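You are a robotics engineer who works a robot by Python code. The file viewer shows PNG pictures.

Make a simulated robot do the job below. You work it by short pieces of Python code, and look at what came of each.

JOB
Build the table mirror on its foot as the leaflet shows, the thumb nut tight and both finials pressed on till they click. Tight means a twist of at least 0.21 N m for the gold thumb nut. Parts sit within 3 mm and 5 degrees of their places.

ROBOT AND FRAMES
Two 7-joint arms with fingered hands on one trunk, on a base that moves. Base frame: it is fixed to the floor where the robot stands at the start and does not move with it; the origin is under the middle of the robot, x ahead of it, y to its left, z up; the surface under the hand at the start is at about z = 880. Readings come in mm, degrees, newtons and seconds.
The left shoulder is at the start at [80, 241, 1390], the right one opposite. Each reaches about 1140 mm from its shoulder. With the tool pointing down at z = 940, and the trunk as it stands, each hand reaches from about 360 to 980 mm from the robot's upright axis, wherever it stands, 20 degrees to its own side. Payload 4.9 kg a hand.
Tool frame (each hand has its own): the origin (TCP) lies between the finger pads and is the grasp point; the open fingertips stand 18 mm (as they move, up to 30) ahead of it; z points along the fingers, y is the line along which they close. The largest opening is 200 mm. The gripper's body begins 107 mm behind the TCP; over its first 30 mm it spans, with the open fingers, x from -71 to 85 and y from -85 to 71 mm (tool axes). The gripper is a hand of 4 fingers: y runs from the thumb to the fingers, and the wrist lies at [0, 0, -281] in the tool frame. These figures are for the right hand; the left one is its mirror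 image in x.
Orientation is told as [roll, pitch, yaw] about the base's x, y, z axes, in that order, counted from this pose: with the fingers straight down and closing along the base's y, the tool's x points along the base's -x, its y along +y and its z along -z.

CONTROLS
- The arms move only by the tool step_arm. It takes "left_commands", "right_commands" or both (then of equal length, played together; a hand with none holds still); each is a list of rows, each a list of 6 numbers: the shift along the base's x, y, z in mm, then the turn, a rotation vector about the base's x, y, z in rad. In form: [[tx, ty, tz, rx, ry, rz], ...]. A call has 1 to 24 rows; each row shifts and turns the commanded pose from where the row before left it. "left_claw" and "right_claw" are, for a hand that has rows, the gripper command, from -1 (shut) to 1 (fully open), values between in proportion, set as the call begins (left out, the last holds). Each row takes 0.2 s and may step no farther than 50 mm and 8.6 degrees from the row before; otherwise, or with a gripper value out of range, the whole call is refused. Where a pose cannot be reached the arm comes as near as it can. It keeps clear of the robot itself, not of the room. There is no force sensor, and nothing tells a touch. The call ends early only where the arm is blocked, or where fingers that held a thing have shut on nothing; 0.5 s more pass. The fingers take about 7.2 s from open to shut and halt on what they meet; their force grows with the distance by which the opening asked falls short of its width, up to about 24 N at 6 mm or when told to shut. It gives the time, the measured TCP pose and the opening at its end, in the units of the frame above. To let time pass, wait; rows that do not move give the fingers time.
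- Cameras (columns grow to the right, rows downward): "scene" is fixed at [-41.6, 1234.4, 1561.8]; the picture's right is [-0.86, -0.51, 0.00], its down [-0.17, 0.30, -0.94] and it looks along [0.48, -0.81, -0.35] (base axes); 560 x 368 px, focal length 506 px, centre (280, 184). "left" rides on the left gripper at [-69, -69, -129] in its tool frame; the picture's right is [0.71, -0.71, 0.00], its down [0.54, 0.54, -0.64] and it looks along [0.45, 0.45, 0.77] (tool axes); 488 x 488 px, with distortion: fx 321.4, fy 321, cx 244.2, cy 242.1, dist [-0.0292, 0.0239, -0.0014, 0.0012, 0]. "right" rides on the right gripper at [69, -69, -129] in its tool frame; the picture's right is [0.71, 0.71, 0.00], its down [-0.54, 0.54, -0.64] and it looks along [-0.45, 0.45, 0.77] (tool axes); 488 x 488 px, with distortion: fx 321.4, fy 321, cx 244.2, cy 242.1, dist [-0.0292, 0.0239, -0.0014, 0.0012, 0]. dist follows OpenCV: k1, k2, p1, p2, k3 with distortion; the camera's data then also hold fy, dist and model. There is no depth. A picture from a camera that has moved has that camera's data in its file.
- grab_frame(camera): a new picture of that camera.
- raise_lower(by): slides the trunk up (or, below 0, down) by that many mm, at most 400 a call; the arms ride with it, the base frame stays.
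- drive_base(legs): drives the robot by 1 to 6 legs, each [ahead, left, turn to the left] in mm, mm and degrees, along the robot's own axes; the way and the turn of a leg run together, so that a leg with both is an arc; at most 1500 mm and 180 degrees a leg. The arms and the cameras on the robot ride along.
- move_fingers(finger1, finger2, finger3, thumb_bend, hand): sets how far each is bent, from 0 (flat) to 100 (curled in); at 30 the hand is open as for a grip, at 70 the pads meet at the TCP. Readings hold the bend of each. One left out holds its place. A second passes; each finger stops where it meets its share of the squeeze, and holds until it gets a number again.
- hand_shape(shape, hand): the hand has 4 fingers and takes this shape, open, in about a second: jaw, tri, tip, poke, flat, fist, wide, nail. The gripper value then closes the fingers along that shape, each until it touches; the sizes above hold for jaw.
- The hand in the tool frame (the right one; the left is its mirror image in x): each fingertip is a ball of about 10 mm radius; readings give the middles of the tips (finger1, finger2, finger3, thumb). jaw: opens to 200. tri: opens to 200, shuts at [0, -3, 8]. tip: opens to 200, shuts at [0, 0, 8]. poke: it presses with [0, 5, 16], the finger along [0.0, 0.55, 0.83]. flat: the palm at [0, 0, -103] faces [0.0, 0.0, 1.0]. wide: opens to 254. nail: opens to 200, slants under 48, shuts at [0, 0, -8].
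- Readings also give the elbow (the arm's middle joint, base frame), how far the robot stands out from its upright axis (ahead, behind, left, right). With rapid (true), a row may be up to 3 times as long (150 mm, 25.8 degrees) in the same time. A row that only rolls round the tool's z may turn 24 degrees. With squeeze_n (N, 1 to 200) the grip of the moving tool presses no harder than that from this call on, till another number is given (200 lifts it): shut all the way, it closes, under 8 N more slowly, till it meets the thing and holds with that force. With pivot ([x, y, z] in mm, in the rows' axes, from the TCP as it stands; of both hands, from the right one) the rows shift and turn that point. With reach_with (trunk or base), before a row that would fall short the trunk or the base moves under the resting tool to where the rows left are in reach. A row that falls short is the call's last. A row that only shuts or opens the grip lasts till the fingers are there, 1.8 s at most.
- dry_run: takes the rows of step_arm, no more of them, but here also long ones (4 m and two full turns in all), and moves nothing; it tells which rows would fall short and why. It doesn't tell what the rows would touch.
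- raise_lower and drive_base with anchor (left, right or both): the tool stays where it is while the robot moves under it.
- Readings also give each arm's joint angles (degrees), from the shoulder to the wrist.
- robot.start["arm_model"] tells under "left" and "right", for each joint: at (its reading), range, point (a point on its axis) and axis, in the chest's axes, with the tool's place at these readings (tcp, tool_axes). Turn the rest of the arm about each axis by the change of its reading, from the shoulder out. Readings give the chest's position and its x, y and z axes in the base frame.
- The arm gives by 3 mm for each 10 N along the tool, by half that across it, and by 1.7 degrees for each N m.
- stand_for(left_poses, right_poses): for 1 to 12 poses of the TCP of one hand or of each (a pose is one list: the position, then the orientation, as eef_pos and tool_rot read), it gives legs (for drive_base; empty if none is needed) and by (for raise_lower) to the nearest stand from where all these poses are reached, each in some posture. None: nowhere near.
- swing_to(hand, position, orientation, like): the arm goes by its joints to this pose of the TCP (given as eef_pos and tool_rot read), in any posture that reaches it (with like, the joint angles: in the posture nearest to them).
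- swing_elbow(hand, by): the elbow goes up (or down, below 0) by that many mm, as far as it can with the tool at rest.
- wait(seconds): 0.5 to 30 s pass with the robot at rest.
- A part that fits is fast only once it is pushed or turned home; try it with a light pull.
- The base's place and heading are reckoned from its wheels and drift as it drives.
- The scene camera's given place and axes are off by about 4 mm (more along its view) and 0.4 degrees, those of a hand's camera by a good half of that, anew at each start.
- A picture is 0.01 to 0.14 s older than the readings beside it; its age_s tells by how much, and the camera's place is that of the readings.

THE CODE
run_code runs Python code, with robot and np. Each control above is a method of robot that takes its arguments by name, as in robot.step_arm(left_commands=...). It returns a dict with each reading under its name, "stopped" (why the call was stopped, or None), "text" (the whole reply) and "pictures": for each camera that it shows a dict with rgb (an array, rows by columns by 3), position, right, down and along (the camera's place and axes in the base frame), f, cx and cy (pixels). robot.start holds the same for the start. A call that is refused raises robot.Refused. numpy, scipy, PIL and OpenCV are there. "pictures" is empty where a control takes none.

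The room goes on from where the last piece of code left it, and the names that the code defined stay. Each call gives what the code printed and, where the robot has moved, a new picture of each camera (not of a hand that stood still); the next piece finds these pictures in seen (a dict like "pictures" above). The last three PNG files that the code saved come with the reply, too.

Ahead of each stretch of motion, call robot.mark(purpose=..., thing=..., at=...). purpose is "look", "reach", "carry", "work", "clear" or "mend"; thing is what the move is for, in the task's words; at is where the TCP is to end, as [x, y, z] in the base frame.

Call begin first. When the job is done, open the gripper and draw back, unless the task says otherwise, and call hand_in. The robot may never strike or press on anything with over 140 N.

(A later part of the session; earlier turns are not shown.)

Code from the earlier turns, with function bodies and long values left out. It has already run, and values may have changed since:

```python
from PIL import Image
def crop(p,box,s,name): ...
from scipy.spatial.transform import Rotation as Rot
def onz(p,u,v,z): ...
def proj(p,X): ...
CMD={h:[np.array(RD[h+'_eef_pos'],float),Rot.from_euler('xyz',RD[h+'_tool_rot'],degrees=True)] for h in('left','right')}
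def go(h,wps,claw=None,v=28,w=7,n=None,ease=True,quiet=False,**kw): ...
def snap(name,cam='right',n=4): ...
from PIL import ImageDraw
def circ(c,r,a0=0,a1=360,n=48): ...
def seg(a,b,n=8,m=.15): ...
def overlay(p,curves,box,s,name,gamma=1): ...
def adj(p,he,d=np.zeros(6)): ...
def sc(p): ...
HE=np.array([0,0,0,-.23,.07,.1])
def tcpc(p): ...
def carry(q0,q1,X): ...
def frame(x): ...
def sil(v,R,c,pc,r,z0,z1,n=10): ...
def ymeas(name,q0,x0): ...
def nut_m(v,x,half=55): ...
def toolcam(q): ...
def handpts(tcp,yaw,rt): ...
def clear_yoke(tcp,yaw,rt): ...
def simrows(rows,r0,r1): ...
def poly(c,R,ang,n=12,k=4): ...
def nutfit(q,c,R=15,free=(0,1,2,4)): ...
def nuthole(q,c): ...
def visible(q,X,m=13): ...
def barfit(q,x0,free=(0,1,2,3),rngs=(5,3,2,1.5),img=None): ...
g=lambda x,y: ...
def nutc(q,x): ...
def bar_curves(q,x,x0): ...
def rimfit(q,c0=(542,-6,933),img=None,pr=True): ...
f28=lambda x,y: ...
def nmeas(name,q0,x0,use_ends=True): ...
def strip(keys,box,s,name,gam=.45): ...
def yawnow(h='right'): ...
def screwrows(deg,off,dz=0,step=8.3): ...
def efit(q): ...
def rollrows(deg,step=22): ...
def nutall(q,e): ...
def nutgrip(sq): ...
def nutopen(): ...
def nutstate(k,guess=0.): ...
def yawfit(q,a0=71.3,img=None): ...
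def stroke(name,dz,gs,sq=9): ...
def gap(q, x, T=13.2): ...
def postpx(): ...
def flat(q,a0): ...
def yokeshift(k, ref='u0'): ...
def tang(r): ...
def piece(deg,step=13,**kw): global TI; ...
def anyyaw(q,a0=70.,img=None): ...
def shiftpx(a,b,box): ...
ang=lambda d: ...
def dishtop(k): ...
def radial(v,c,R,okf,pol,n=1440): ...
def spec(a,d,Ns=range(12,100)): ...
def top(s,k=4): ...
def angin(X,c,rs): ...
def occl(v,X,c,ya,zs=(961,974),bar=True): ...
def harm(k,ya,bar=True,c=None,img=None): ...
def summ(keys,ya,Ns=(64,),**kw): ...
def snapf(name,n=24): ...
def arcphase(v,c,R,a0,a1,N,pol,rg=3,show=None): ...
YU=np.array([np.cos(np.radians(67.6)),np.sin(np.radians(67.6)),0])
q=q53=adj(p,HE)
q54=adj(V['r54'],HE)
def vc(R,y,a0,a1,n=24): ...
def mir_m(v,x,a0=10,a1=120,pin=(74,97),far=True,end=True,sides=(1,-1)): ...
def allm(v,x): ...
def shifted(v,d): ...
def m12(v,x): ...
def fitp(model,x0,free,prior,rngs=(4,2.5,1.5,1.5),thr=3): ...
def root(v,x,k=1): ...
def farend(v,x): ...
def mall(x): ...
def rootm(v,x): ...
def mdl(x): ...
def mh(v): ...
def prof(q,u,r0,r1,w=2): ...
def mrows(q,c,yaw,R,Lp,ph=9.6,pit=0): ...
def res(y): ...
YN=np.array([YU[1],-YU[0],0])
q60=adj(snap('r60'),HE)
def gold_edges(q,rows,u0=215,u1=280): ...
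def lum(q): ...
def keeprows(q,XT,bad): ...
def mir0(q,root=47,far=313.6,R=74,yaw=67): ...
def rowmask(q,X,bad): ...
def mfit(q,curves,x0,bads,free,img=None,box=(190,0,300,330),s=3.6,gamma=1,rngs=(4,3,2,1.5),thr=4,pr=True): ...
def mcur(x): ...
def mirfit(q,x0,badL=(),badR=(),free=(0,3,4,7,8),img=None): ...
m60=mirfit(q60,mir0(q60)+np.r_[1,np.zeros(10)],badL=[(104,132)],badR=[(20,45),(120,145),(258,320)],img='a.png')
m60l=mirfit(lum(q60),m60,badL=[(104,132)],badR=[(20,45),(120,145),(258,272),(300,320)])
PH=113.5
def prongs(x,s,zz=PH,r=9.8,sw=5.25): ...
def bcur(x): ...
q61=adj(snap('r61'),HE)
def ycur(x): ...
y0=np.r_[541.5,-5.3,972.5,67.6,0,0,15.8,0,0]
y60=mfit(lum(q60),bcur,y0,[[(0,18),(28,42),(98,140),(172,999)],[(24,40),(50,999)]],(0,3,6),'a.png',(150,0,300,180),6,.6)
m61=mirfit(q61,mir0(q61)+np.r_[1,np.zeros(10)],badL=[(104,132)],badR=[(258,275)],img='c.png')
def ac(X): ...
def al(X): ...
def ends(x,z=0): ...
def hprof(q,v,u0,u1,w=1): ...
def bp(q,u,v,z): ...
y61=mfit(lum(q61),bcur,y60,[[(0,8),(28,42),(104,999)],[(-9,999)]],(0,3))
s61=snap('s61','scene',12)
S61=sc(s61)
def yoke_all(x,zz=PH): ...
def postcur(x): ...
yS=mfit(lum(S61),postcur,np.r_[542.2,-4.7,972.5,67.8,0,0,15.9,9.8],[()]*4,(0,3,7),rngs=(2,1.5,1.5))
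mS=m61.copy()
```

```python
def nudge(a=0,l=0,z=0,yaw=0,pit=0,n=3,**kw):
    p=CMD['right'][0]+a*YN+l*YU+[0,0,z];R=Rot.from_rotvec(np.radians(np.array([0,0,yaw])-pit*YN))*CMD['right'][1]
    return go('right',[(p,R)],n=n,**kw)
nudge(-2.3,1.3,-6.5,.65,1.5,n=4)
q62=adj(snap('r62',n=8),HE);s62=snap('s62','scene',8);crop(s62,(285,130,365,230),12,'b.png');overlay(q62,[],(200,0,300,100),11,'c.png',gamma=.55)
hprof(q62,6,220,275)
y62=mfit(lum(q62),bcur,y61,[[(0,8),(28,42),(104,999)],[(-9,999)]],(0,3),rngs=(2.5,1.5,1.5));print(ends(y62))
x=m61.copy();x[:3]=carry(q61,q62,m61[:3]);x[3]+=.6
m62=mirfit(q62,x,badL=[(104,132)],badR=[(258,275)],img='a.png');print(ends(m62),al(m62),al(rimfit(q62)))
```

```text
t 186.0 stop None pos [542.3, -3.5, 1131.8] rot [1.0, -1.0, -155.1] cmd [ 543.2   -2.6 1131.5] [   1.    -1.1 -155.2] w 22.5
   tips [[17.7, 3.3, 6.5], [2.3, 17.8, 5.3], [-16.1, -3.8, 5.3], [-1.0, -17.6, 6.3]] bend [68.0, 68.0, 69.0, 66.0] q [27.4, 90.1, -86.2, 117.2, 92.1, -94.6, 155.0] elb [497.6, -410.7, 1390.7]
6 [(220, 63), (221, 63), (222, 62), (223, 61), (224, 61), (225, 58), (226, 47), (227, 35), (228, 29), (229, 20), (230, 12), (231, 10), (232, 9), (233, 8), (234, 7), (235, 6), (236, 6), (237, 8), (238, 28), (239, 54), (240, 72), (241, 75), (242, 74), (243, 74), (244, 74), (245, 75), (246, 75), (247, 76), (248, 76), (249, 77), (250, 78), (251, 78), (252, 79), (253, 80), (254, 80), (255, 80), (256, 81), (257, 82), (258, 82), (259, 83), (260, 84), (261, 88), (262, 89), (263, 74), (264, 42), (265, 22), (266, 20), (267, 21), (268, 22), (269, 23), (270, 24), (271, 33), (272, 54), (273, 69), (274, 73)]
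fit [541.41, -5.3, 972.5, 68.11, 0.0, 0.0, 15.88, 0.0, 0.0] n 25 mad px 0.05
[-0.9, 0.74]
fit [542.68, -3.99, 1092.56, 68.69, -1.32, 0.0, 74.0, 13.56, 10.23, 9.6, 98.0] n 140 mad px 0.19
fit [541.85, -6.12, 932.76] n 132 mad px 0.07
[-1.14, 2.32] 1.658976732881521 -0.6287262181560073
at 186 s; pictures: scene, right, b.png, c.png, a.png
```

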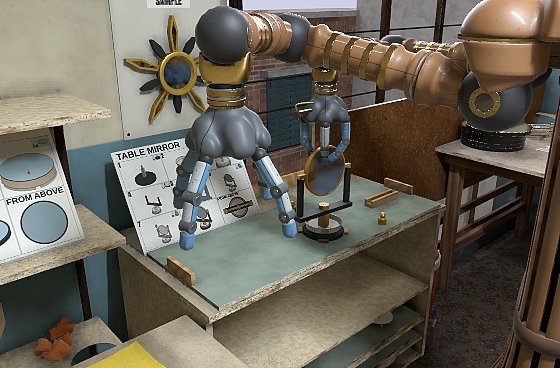

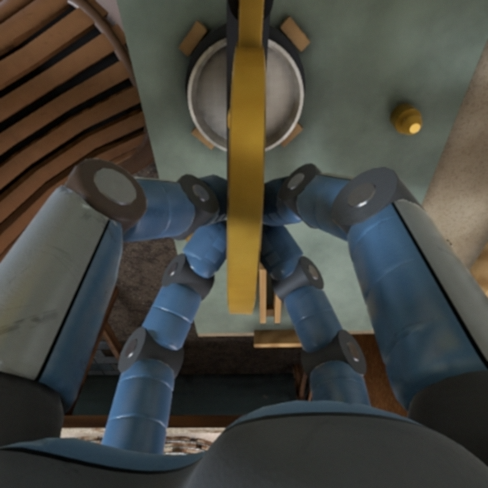

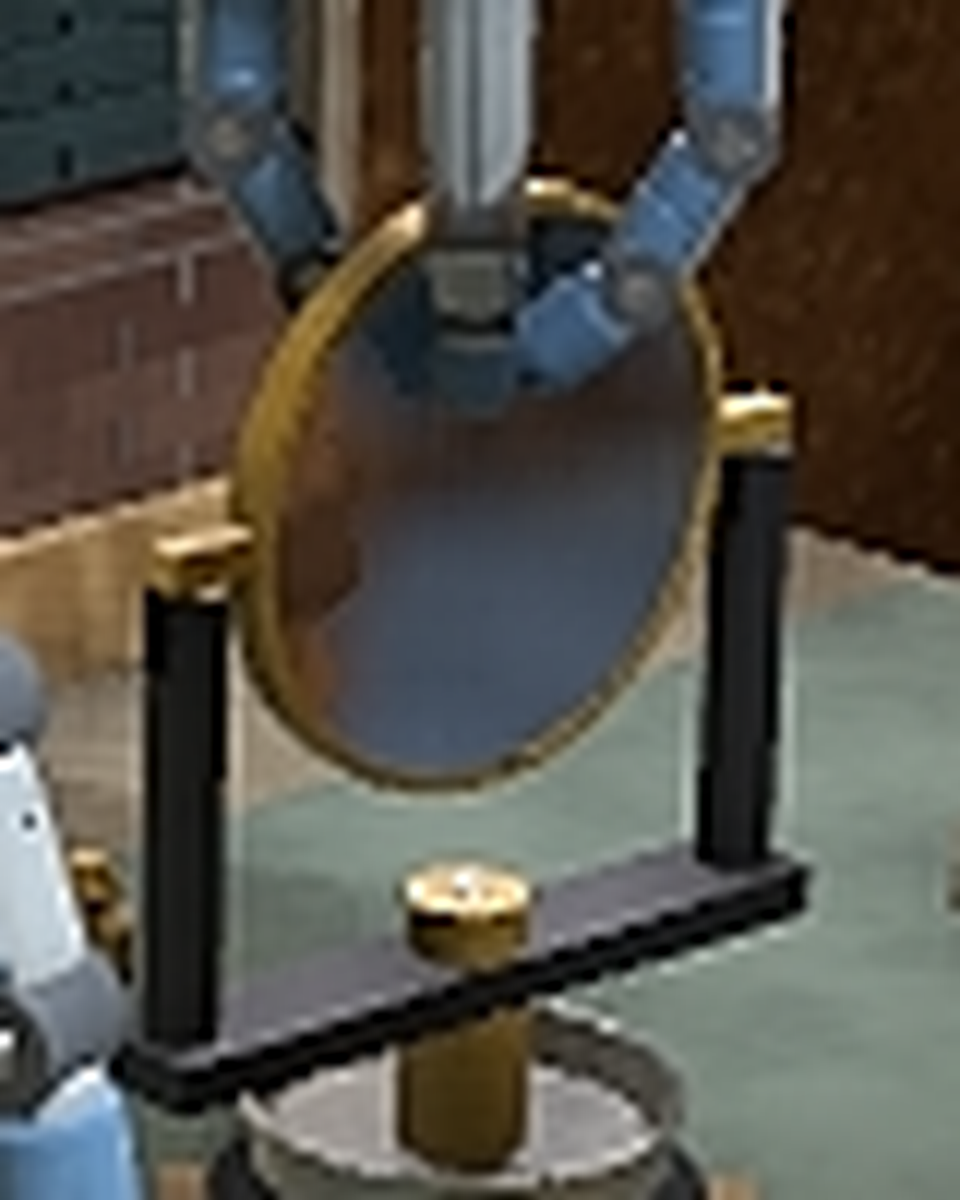

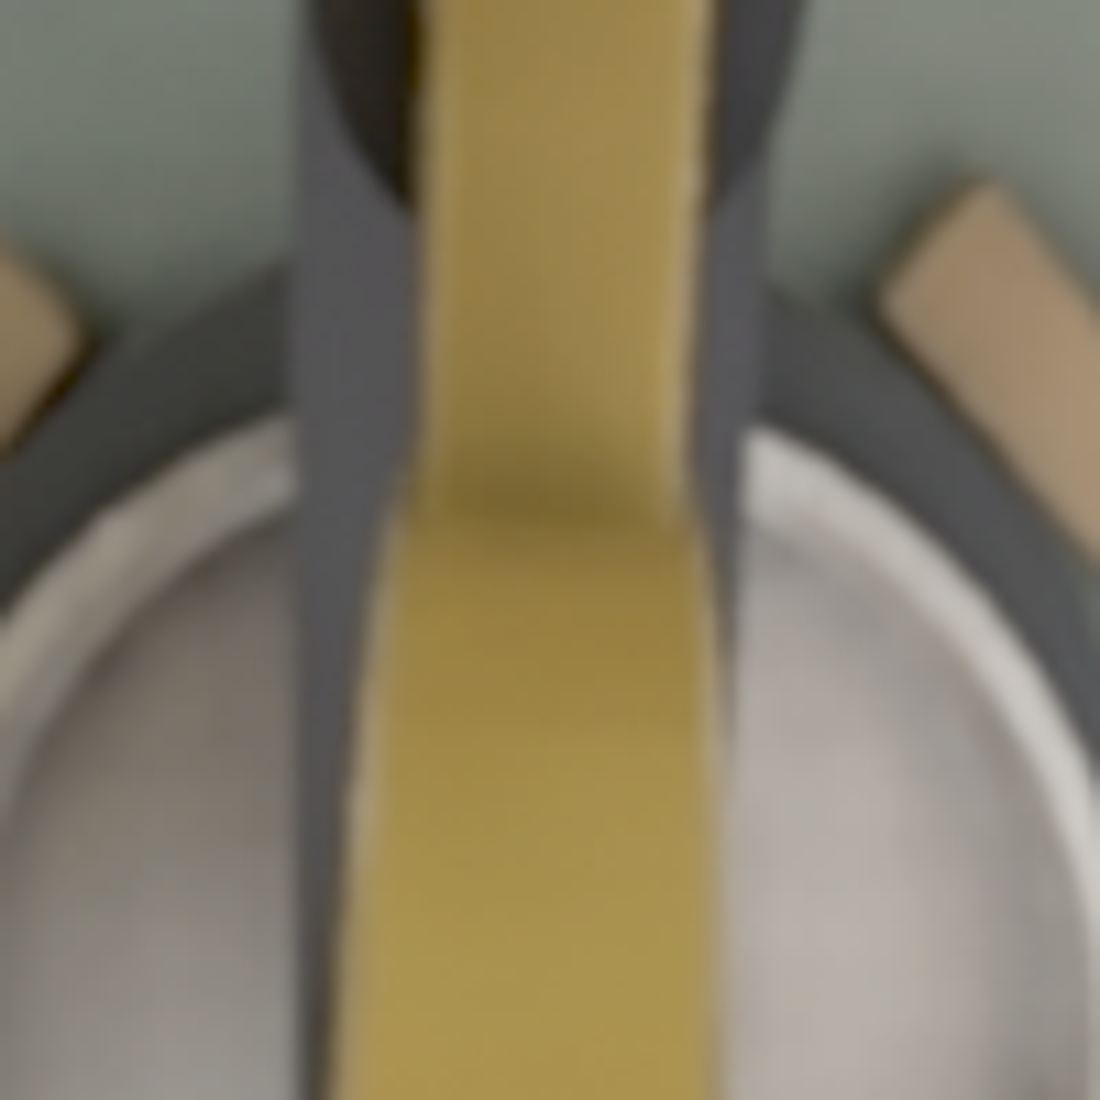

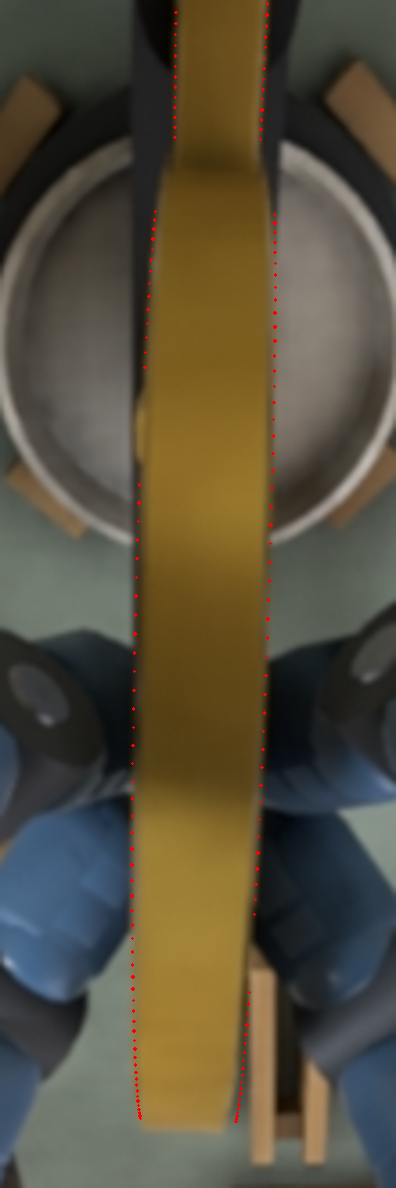

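```python
def ledge(q,v,u,ch=None,w=1):
    a=(lum(q)['rgb'][...,0] if ch is None else q['rgb'].astype(float)@ch)[max(v-w,0):v+w+1].mean(0)
    for _ in range(4):
        s=np.linspace(-2.2,2.2,45);p=np.interp(u+s,np.arange(len(a)),a);l,r=p[:3].mean(),p[-3:].mean()
        f=(p-l)/(r-l+1e-9);u=u+np.clip((.5-f.mean())*4.4,-.8,.8)
    return u,r-l
def medge(q,x,side):
    F,Rm,c=frame(x);R,t,pw,ph,Lp=x[6:11]
    A=proj(q,F(seg([95,side*pw/2,5],[75,side*pw/2,5],20,0))[0]);B=proj(q,F(vc(R,side*t/2,5,122,200))[0]);U=np.vstack([A,B]);return lambda v:np.interp(v,U[:,1],U[:,0])
D=[]
for nm,q,mm in(('60',q60,m60),('61',q61,m61),('62',q62,m62)):
    for side in(1,-1):
        f=medge(q60,m60l,side)
        for v in range(3,310,3):
            u,c=ledge(q,v,f(v));D.append((int(nm),side,v,u,c*side,u-f(v)))
D=np.array(D)
im=Image.new('RGB',(1260,900),'white');d=ImageDraw.Draw(im)
for k,side in enumerate((1,-1)):
    y=225+450*k
    for j in(-1,0,1): d.line([0,y+100*j,1260,y+100*j],fill='gray')
    for r in D[(D[:,1]==side)&(abs(D[:,4])>14)]:
        col={60:'red',61:'green',62:'blue'}[int(r[0])];b=[r[2]*4-4,y-100*r[5]-4,r[2]*4+4,y-100*r[5]+4]
        d.ellipse(b,fill=col if r[4]>0 else None,outline=col)
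for v in range(0,320,50): d.text((v*4,0),str(v),fill='black');d.line([v*4,0,v*4,900],fill='lightgray')
im.save('a.png')
```

```text
at 186 s; pictures: a.png
```

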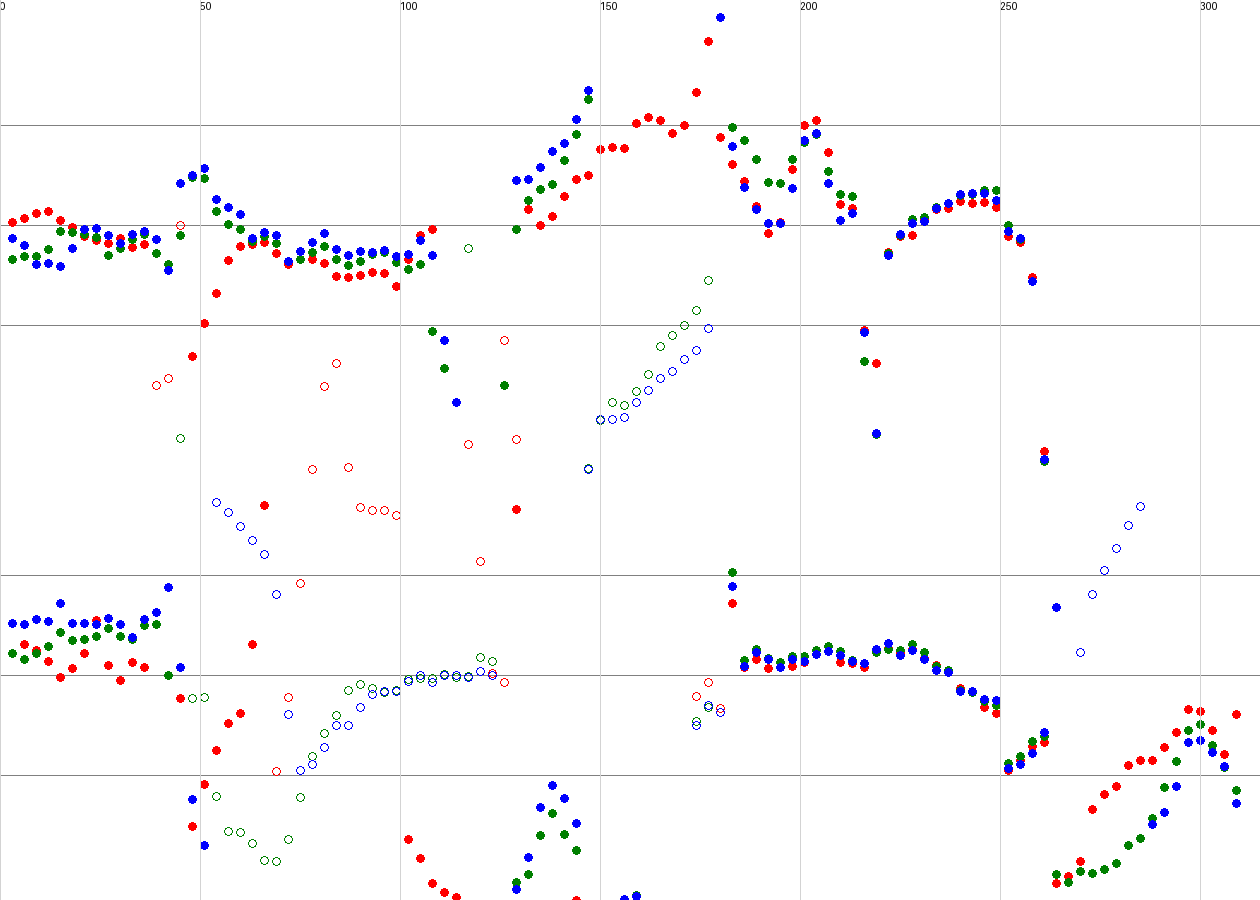

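```python
nudge(-0.1,0.2,-5.5,0,0.6,n=4)
def look(k):
    q=adj(snap('r%d'%k,n=8),HE);s=snap('s%d'%k,'scene',8);crop(s,(285,130,365,230),12,'b.png');overlay(q,[],(190,0,300,330),3.6,'a.png',gamma=.7);overlay(q,[],(200,0,300,100),9,'c.png',gamma=.55)
    print('pin',[round(ledge(q,6,u)[0],2) for u in(238.5,263.5)],'rim240',[round(ledge(q,240,u)[0],2) for u in(227,260.5)]);return q,s
print('pin',[round(ledge(q62,6,u)[0],2) for u in(238.5,263.5)],'rim240',[round(ledge(q62,240,u)[0],2) for u in(227,260.5)])
q63,s63=look(63);hprof(q63,6,220,278);prof(q63,250,40,54);prof(q63,240,310,318)
```

```text
t 187.3 stop None pos [542.2, -2.5, 1124.4] rot [1.5, -1.4, -155.1] cmd [ 543.2   -2.3 1126. ] [   1.4   -1.5 -155.2] w 22.5
   tips [[17.7, 3.3, 6.5], [2.3, 17.8, 5.3], [-16.1, -3.8, 5.3], [-1.0, -17.6, 6.3]] bend [68.0, 68.0, 69.0, 66.0] q [26.8, 89.9, -86.8, 116.9, 91.8, -94.8, 155.3] elb [499.0, -406.8, 1386.0]
pin [np.float64(238.48), np.float64(263.63)] rim240 [np.float64(226.53), np.float64(260.65)]
pin [np.float64(239.14), np.float64(264.28)] rim240 [np.float64(225.71), np.float64(260.29)]
6 [(220, 62), (221, 61), (222, 61), (223, 60), (224, 60), (225, 59), (226, 55), (227, 42), (228, 33), (229, 30), (230, 22), (231, 14), (232, 11), (233, 10), (234, 9), (235, 8), (236, 7), (237, 7), (238, 13), (239, 37), (240, 63), (241, 75), (242, 73), (243, 72), (244, 73), (245, 74), (246, 74), (247, 75), (248, 75), (249, 76), (250, 77), (251, 77), (252, 77), (253, 77), (254, 78), (255, 78), (256, 78), (257, 79), (258, 80), (259, 81), (260, 82), (261, 83), (262, 89), (263, 91), (264, 64), (265, 29), (266, 19), (267, 21), (268, 22), (269, 22), (270, 23), (271, 24), (272, 25), (273, 25), (274, 27), (275, 41), (276, 60), (277, 69)]
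[(40, 76, 56, 18), (41, 73, 54, 16), (42, 70, 51, 15), (43, 67, 49, 14), (44, 64, 47, 13), (45, 62, 45, 12), (46, 63, 45, 10), (47, 68, 49, 13), (48, 76, 55, 16), (49, 80, 58, 17), (50, 83, 60, 17), (51, 86, 61, 18), (52, 90, 64, 19), (53, 94, 67, 20)]
[(310, 161, 128, 65), (311, 160, 127, 69), (312, 158, 130, 79), (313, 151, 132, 93), (314, 136, 129, 103), (315, 125, 128, 110), (316, 121, 128, 114), (317, 119, 127, 114)]
at 187 s; pictures: scene, right, b.png, a.png, c.png
```

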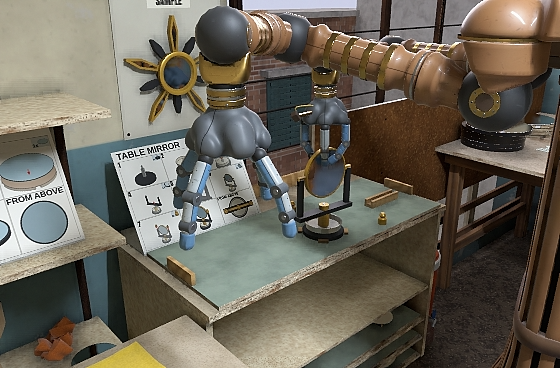

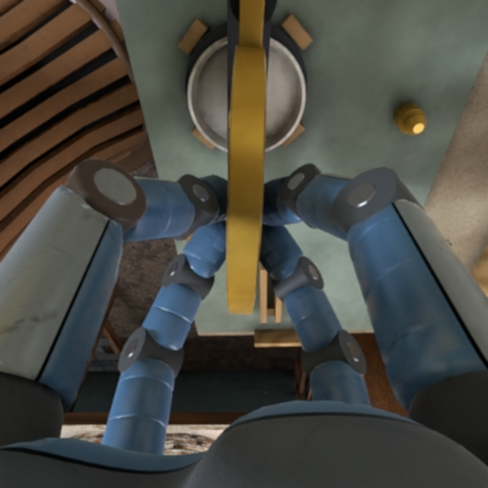

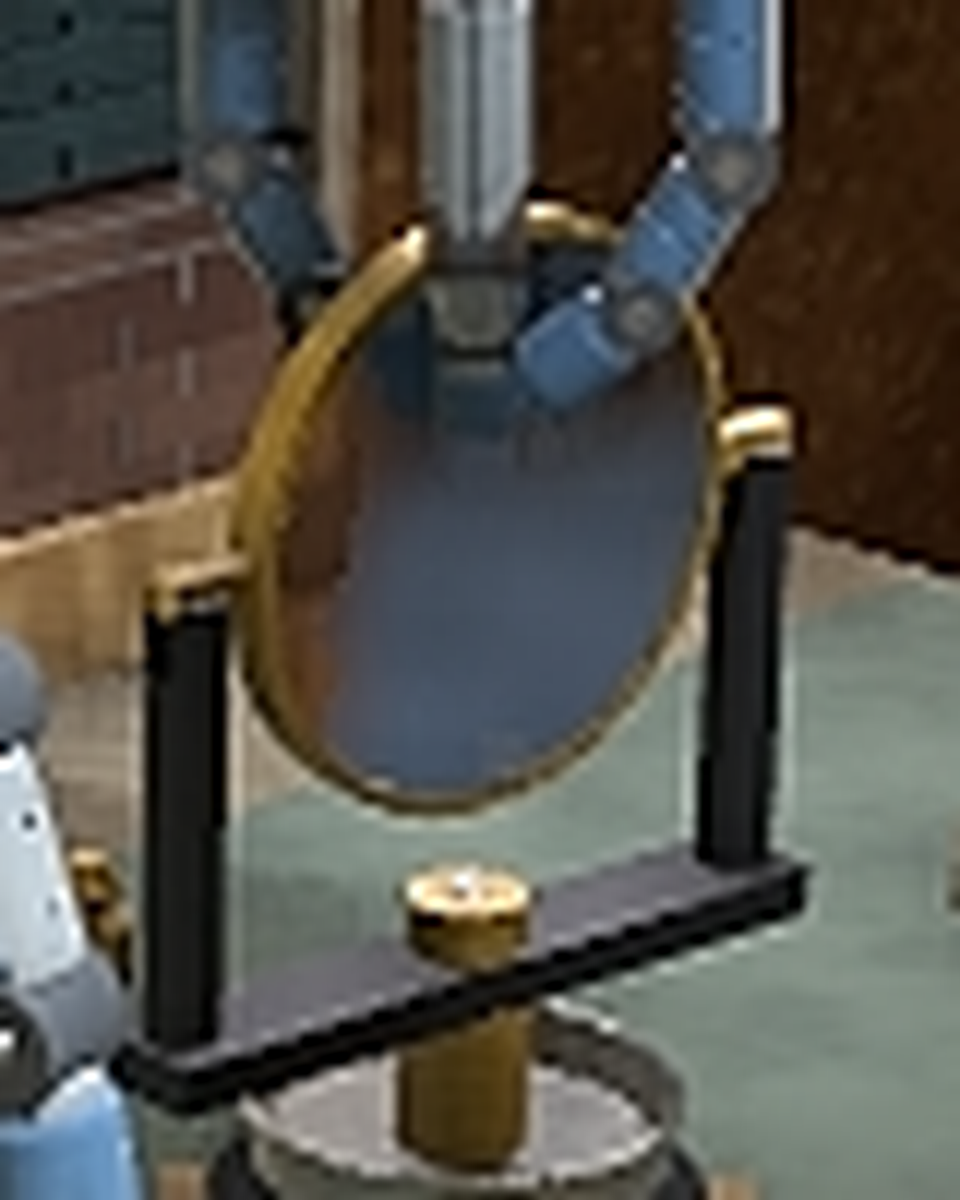

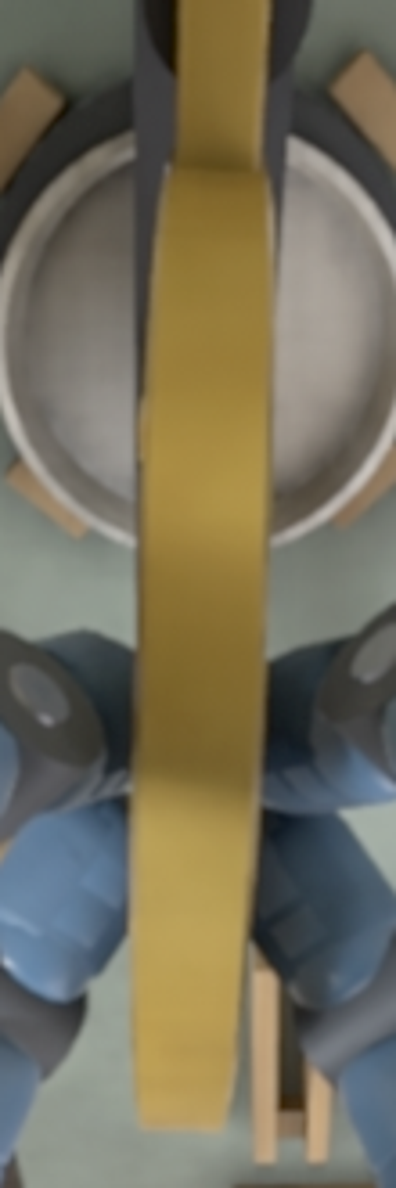

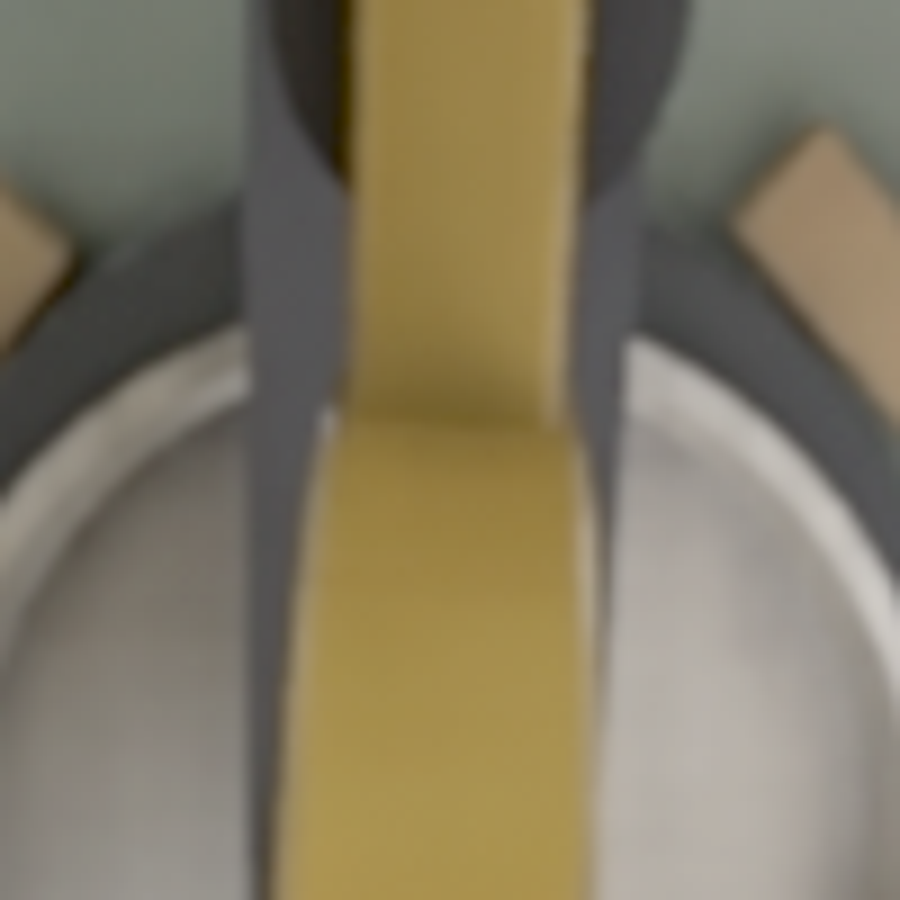

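```python
nudge(0,-0.5,-3.5,0,-0.8,n=4)
q64,s64=look(64);hprof(q64,6,220,280);prof(q64,250,40,54);prof(q64,240,310,318)
```

```text
t 188.6 stop None pos [540.1, -4.4, 1124.1] rot [1.1, -0.8, -155.1] cmd [ 543.    -2.8 1122.5] [   0.9   -0.9 -155.2] w 22.5
   tips [[17.7, 3.3, 6.5], [2.3, 17.8, 5.3], [-16.1, -3.8, 5.3], [-1.0, -17.6, 6.3]] bend [68.0, 68.0, 69.0, 66.0] q [27.3, 89.6, -86.8, 117.7, 91.2, -94.4, 155.5] elb [497.7, -408.7, 1383.2]
pin [np.float64(240.37), np.float64(265.56)] rim240 [np.float64(225.4), np.float64(258.43)]
6 [(220, 64), (221, 64), (222, 64), (223, 63), (224, 62), (225, 61), (226, 59), (227, 49), (228, 36), (229, 32), (230, 33), (231, 32), (232, 28), (233, 19), (234, 14), (235, 13), (236, 12), (237, 11), (238, 9), (239, 12), (240, 33), (241, 62), (242, 78), (243, 78), (244, 77), (245, 78), (246, 78), (247, 79), (248, 79), (249, 80), (250, 80), (251, 80), (252, 81), (253, 81), (254, 82), (255, 82), (256, 82), (257, 82), (258, 83), (259, 84), (260, 86), (261, 87), (262, 90), (263, 97), (264, 102), (265, 83), (266, 45), (267, 21), (268, 24), (269, 25), (270, 25), (271, 26), (272, 26), (273, 26), (274, 26), (275, 32), (276, 48), (277, 65), (278, 73), (279, 75)]
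[(40, 80, 59, 19), (41, 77, 56, 18), (42, 74, 54, 17), (43, 72, 52, 16), (44, 69, 50, 15), (45, 67, 49, 14), (46, 67, 48, 13), (47, 70, 50, 13), (48, 78, 56, 17), (49, 83, 59, 17), (50, 85, 60, 17), (51, 89, 63, 18), (52, 92, 66, 19), (53, 96, 69, 20)]
[(310, 168, 133, 67), (311, 166, 133, 70), (312, 163, 135, 79), (313, 156, 136, 93), (314, 143, 136, 107), (315, 131, 135, 116), (316, 127, 135, 121), (317, 126, 136, 122)]
at 189 s; pictures: scene, b.png, a.png, c.png
```

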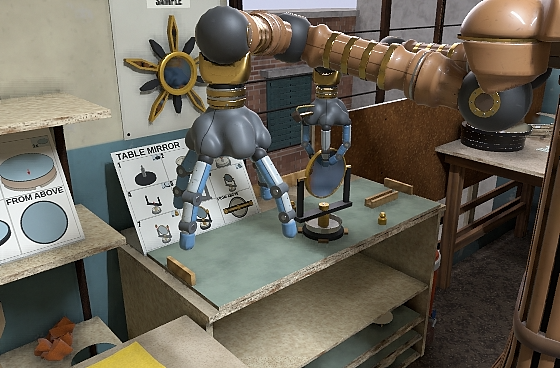

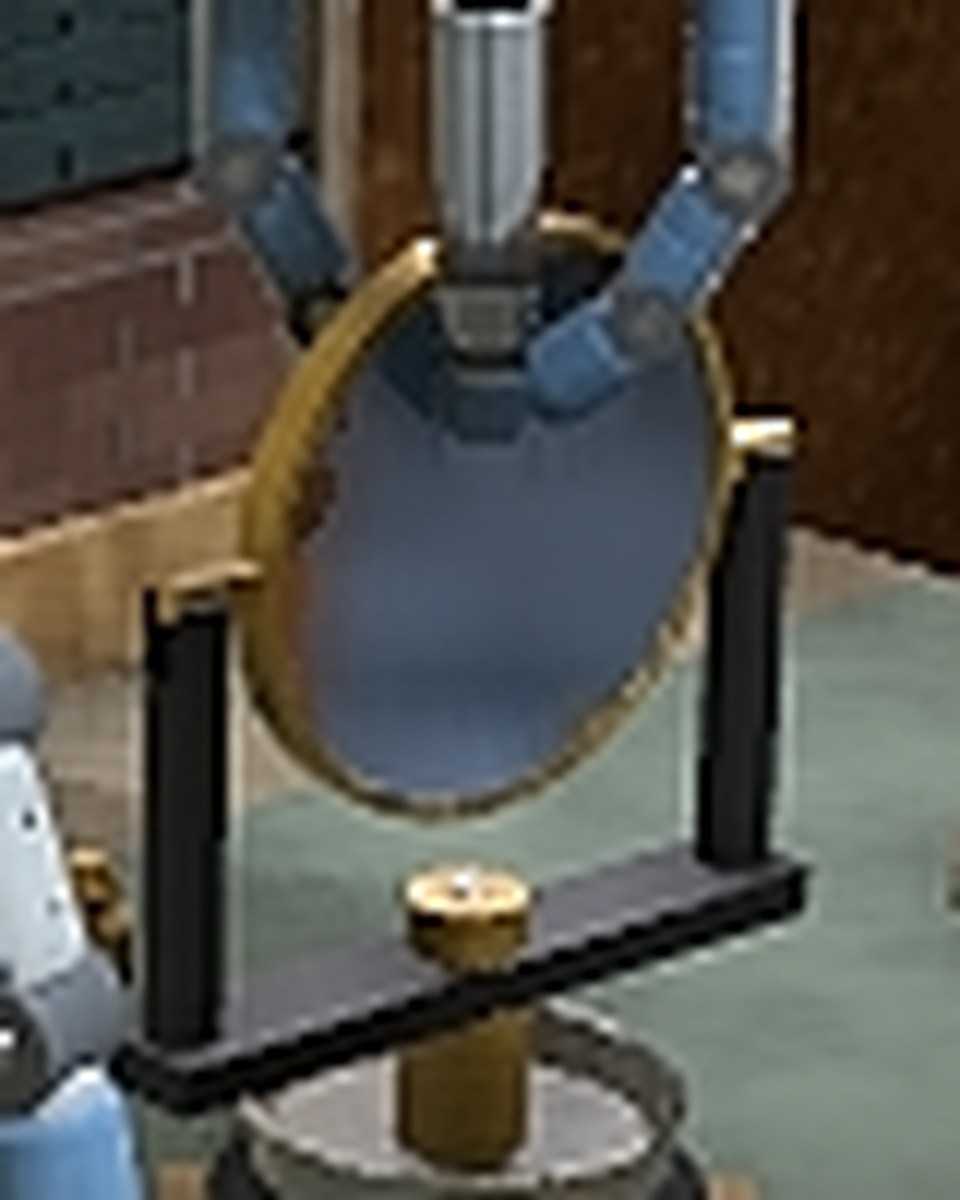

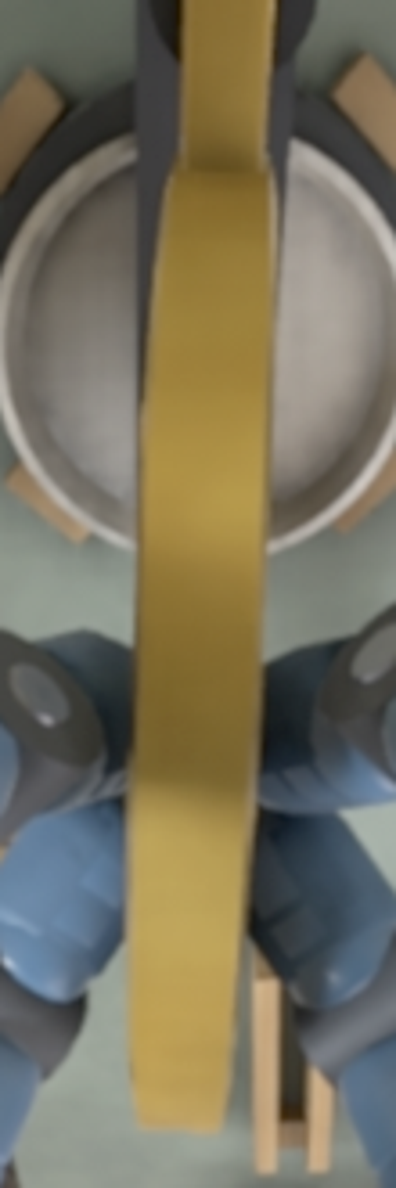

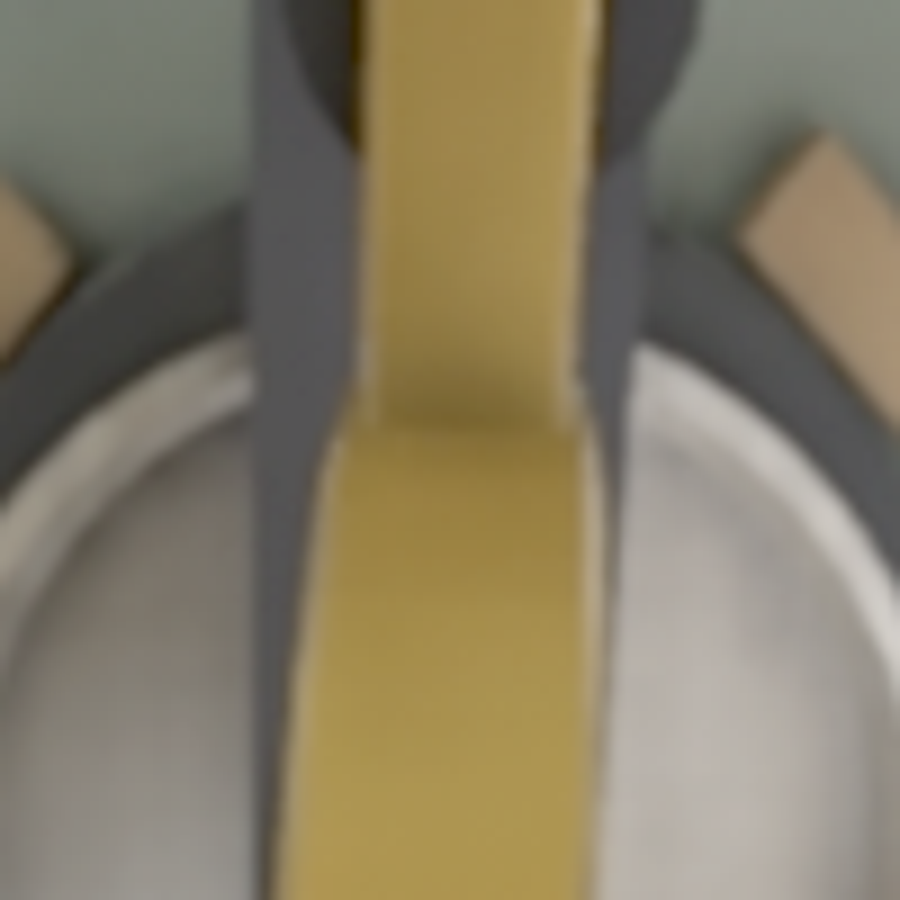

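```python
def nearpost(q,z=1083,x0=None,img=None):
    c=np.array([541.5,-5.3,z])+92*YU-1*YN if x0 is None else x0
    def cur(x): return [circ([x[0],x[1],z],x[3],67.6+105,67.6+140,10),circ([x[0],x[1],z],x[3],67.6+220,67.6+255,10)]
    x=mfit(lum(q),cur,np.r_[c,9.8],[(),()],(0,1),img,(200,0,300,100),9,.55,thr=1.5,rngs=(5,3,2,1.5),pr=False);return x
for q,rt,fr in((q62,46.3,313.6),(q63,46.8,313.6),(q64,47.1,313.8)):
    x=nearpost(q,img='a.png');m=mir0(q,rt,fr,yaw=67.8)
    print('post',round(ac(x),2),round(al(x),2),'mirror al',round(al(m),2),'rel',round(al(m)-al(x)+91.2,2),'z',round(m[2],1),'tcp',ac(tcpc(q)),al(tcpc(q)),tcpc(q)[2],'rim',rimfit(q,pr=False))
S=sc(s64);mS=np.r_[yS[:2],1083,68,0,0,74,13.2,9.6,9.6,98];mS[:2]+=[0,0]
overlay(S,yoke_all(yS,110.3)+allm(S,mS),(290,140,360,225),15,'b.png',.8)
```

```text
post -1.21 91.06 mirror al 1.77 rel 1.91 z 1093.1 tcp -0.9963246281355406 2.341214558355764 1131.2243791914784 rim [541.9  -6.1 932.8]
post -1.32 91.68 mirror al 2.31 rel 1.83 z 1087.7 tcp -2.1861318961270473 3.604705707312872 1125.4616678763757 rim [542.4  -5.8 933. ]
post -1.27 91.08 mirror al -0.2 rel -0.08 z 1085.0 tcp -2.911832943801951 1.210614271679305 1122.7975499810923 rim [542.2  -6.4 932.5]
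at 189 s; pictures: a.png, b.png
```

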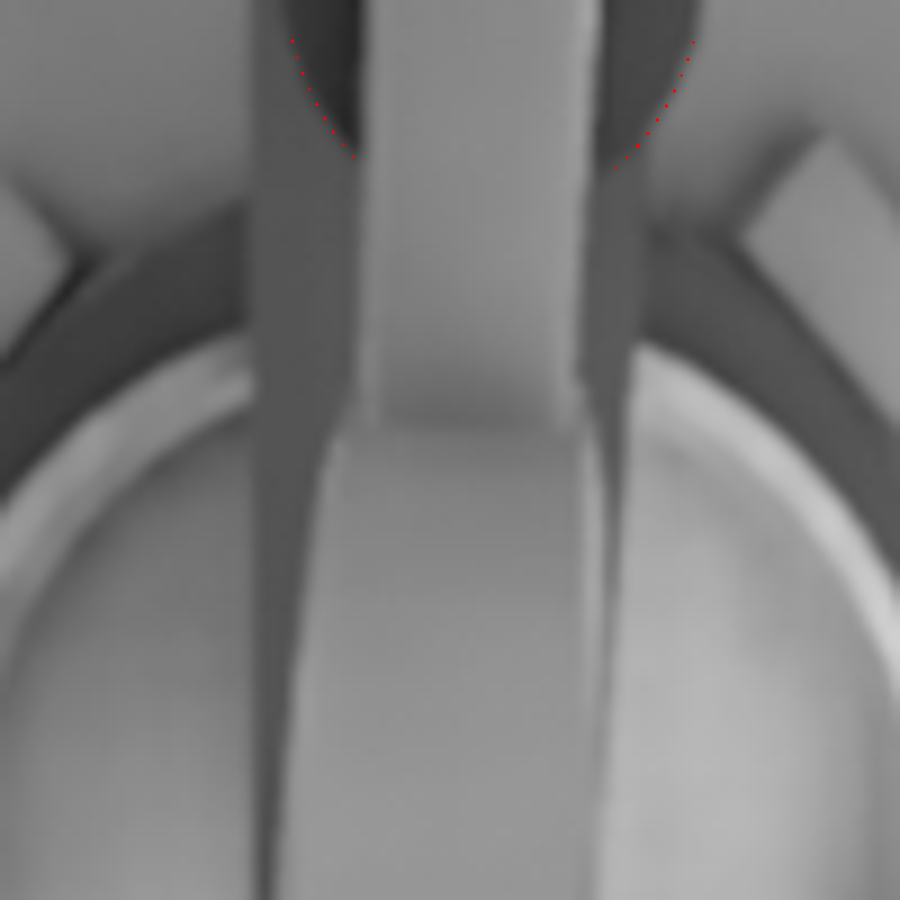

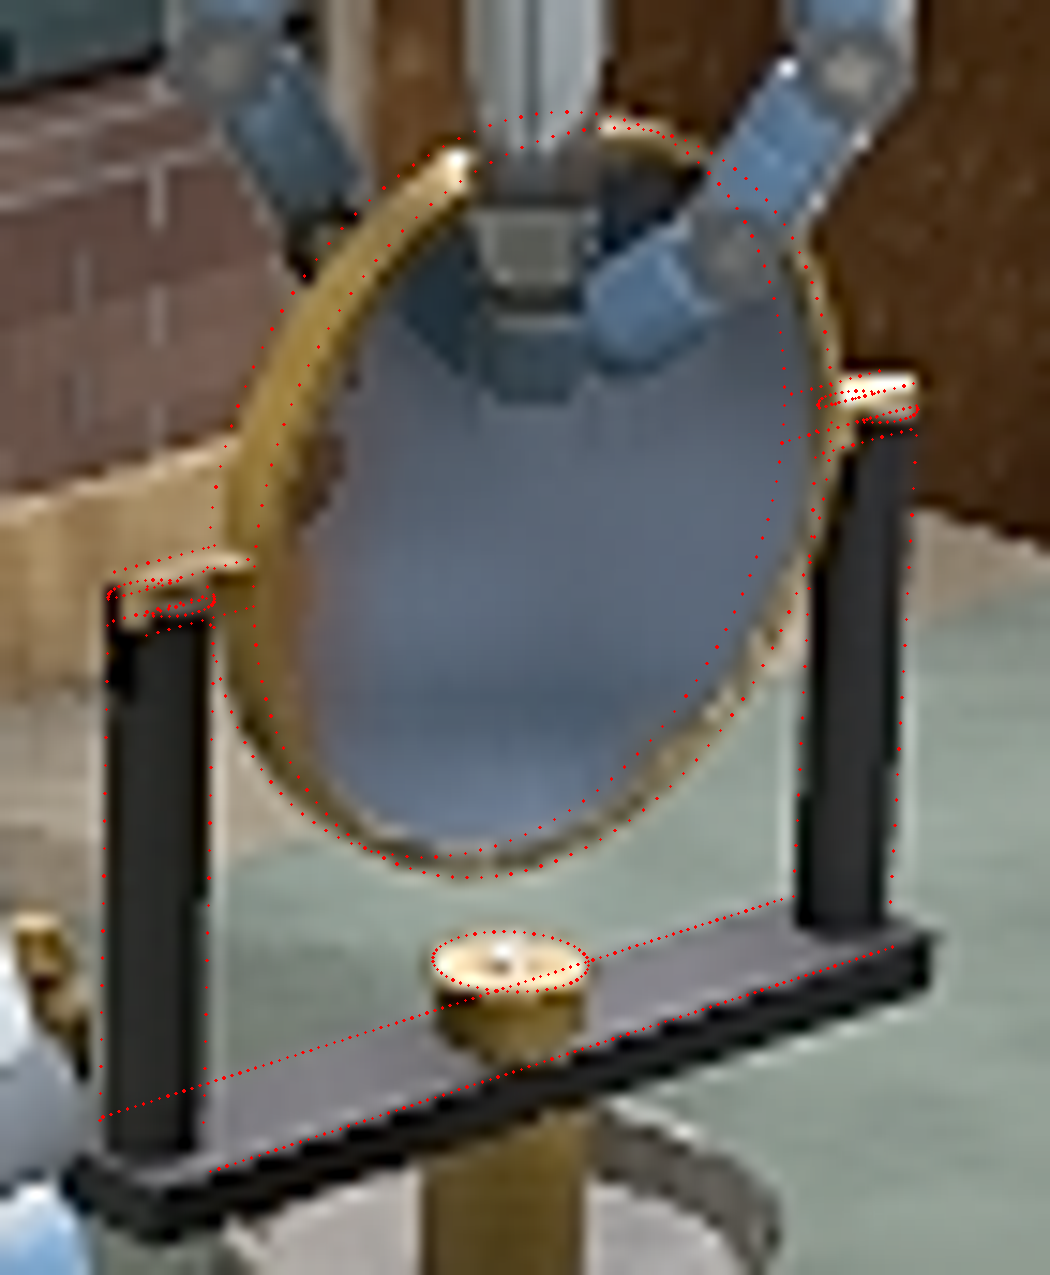

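```python
nudge(1.0,0.8,-11,0,0,n=6)
q65,s65=look(65);prof(q65,250,40,54);prof(q65,240,310,318)
x=nearpost(q65);print(ac(x),al(x),ac(tcpc(q65)),al(tcpc(q65)),tcpc(q65))
```

```text
t 190.3 stop None pos [542.5, -3.1, 1111.6] rot [1.0, -1.1, -155.2] cmd [ 544.2   -2.5 1111.5] [   0.9   -0.9 -155.2] w 22.5
   tips [[17.7, 3.3, 6.5], [1.6, 17.4, 5.6], [-16.1, -3.8, 5.3], [-1.0, -17.6, 6.3]] bend [68.0, 68.0, 69.0, 66.0] q [27.4, 88.9, -88.0, 117.2, 90.2, -93.6, 154.8] elb [493.7, -410.4, 1377.1]
pin [np.float64(238.5), np.float64(263.55)] rim240 [np.float64(226.94), np.float64(261.0)]
[(40, 70, 51, 16), (41, 67, 49, 15), (42, 65, 47, 14), (43, 62, 45, 13), (44, 60, 43, 12), (45, 58, 42, 11), (46, 58, 40, 9), (47, 61, 43, 10), (48, 71, 50, 14), (49, 76, 54, 15), (50, 79, 56, 15), (51, 81, 57, 15), (52, 85, 60, 17), (53, 88, 63, 18)]
[(310, 165, 130, 67), (311, 163, 130, 69), (312, 162, 132, 78), (313, 157, 136, 92), (314, 146, 137, 107), (315, 135, 137, 117), (316, 131, 138, 123), (317, 130, 140, 125)]
-1.27779572145167 91.42273965392177 -0.8839219638167064 2.678761858584753 [ 541.7   -2.5 1112.4]
at 190 s; pictures: scene, right, b.png, a.png, c.png
```

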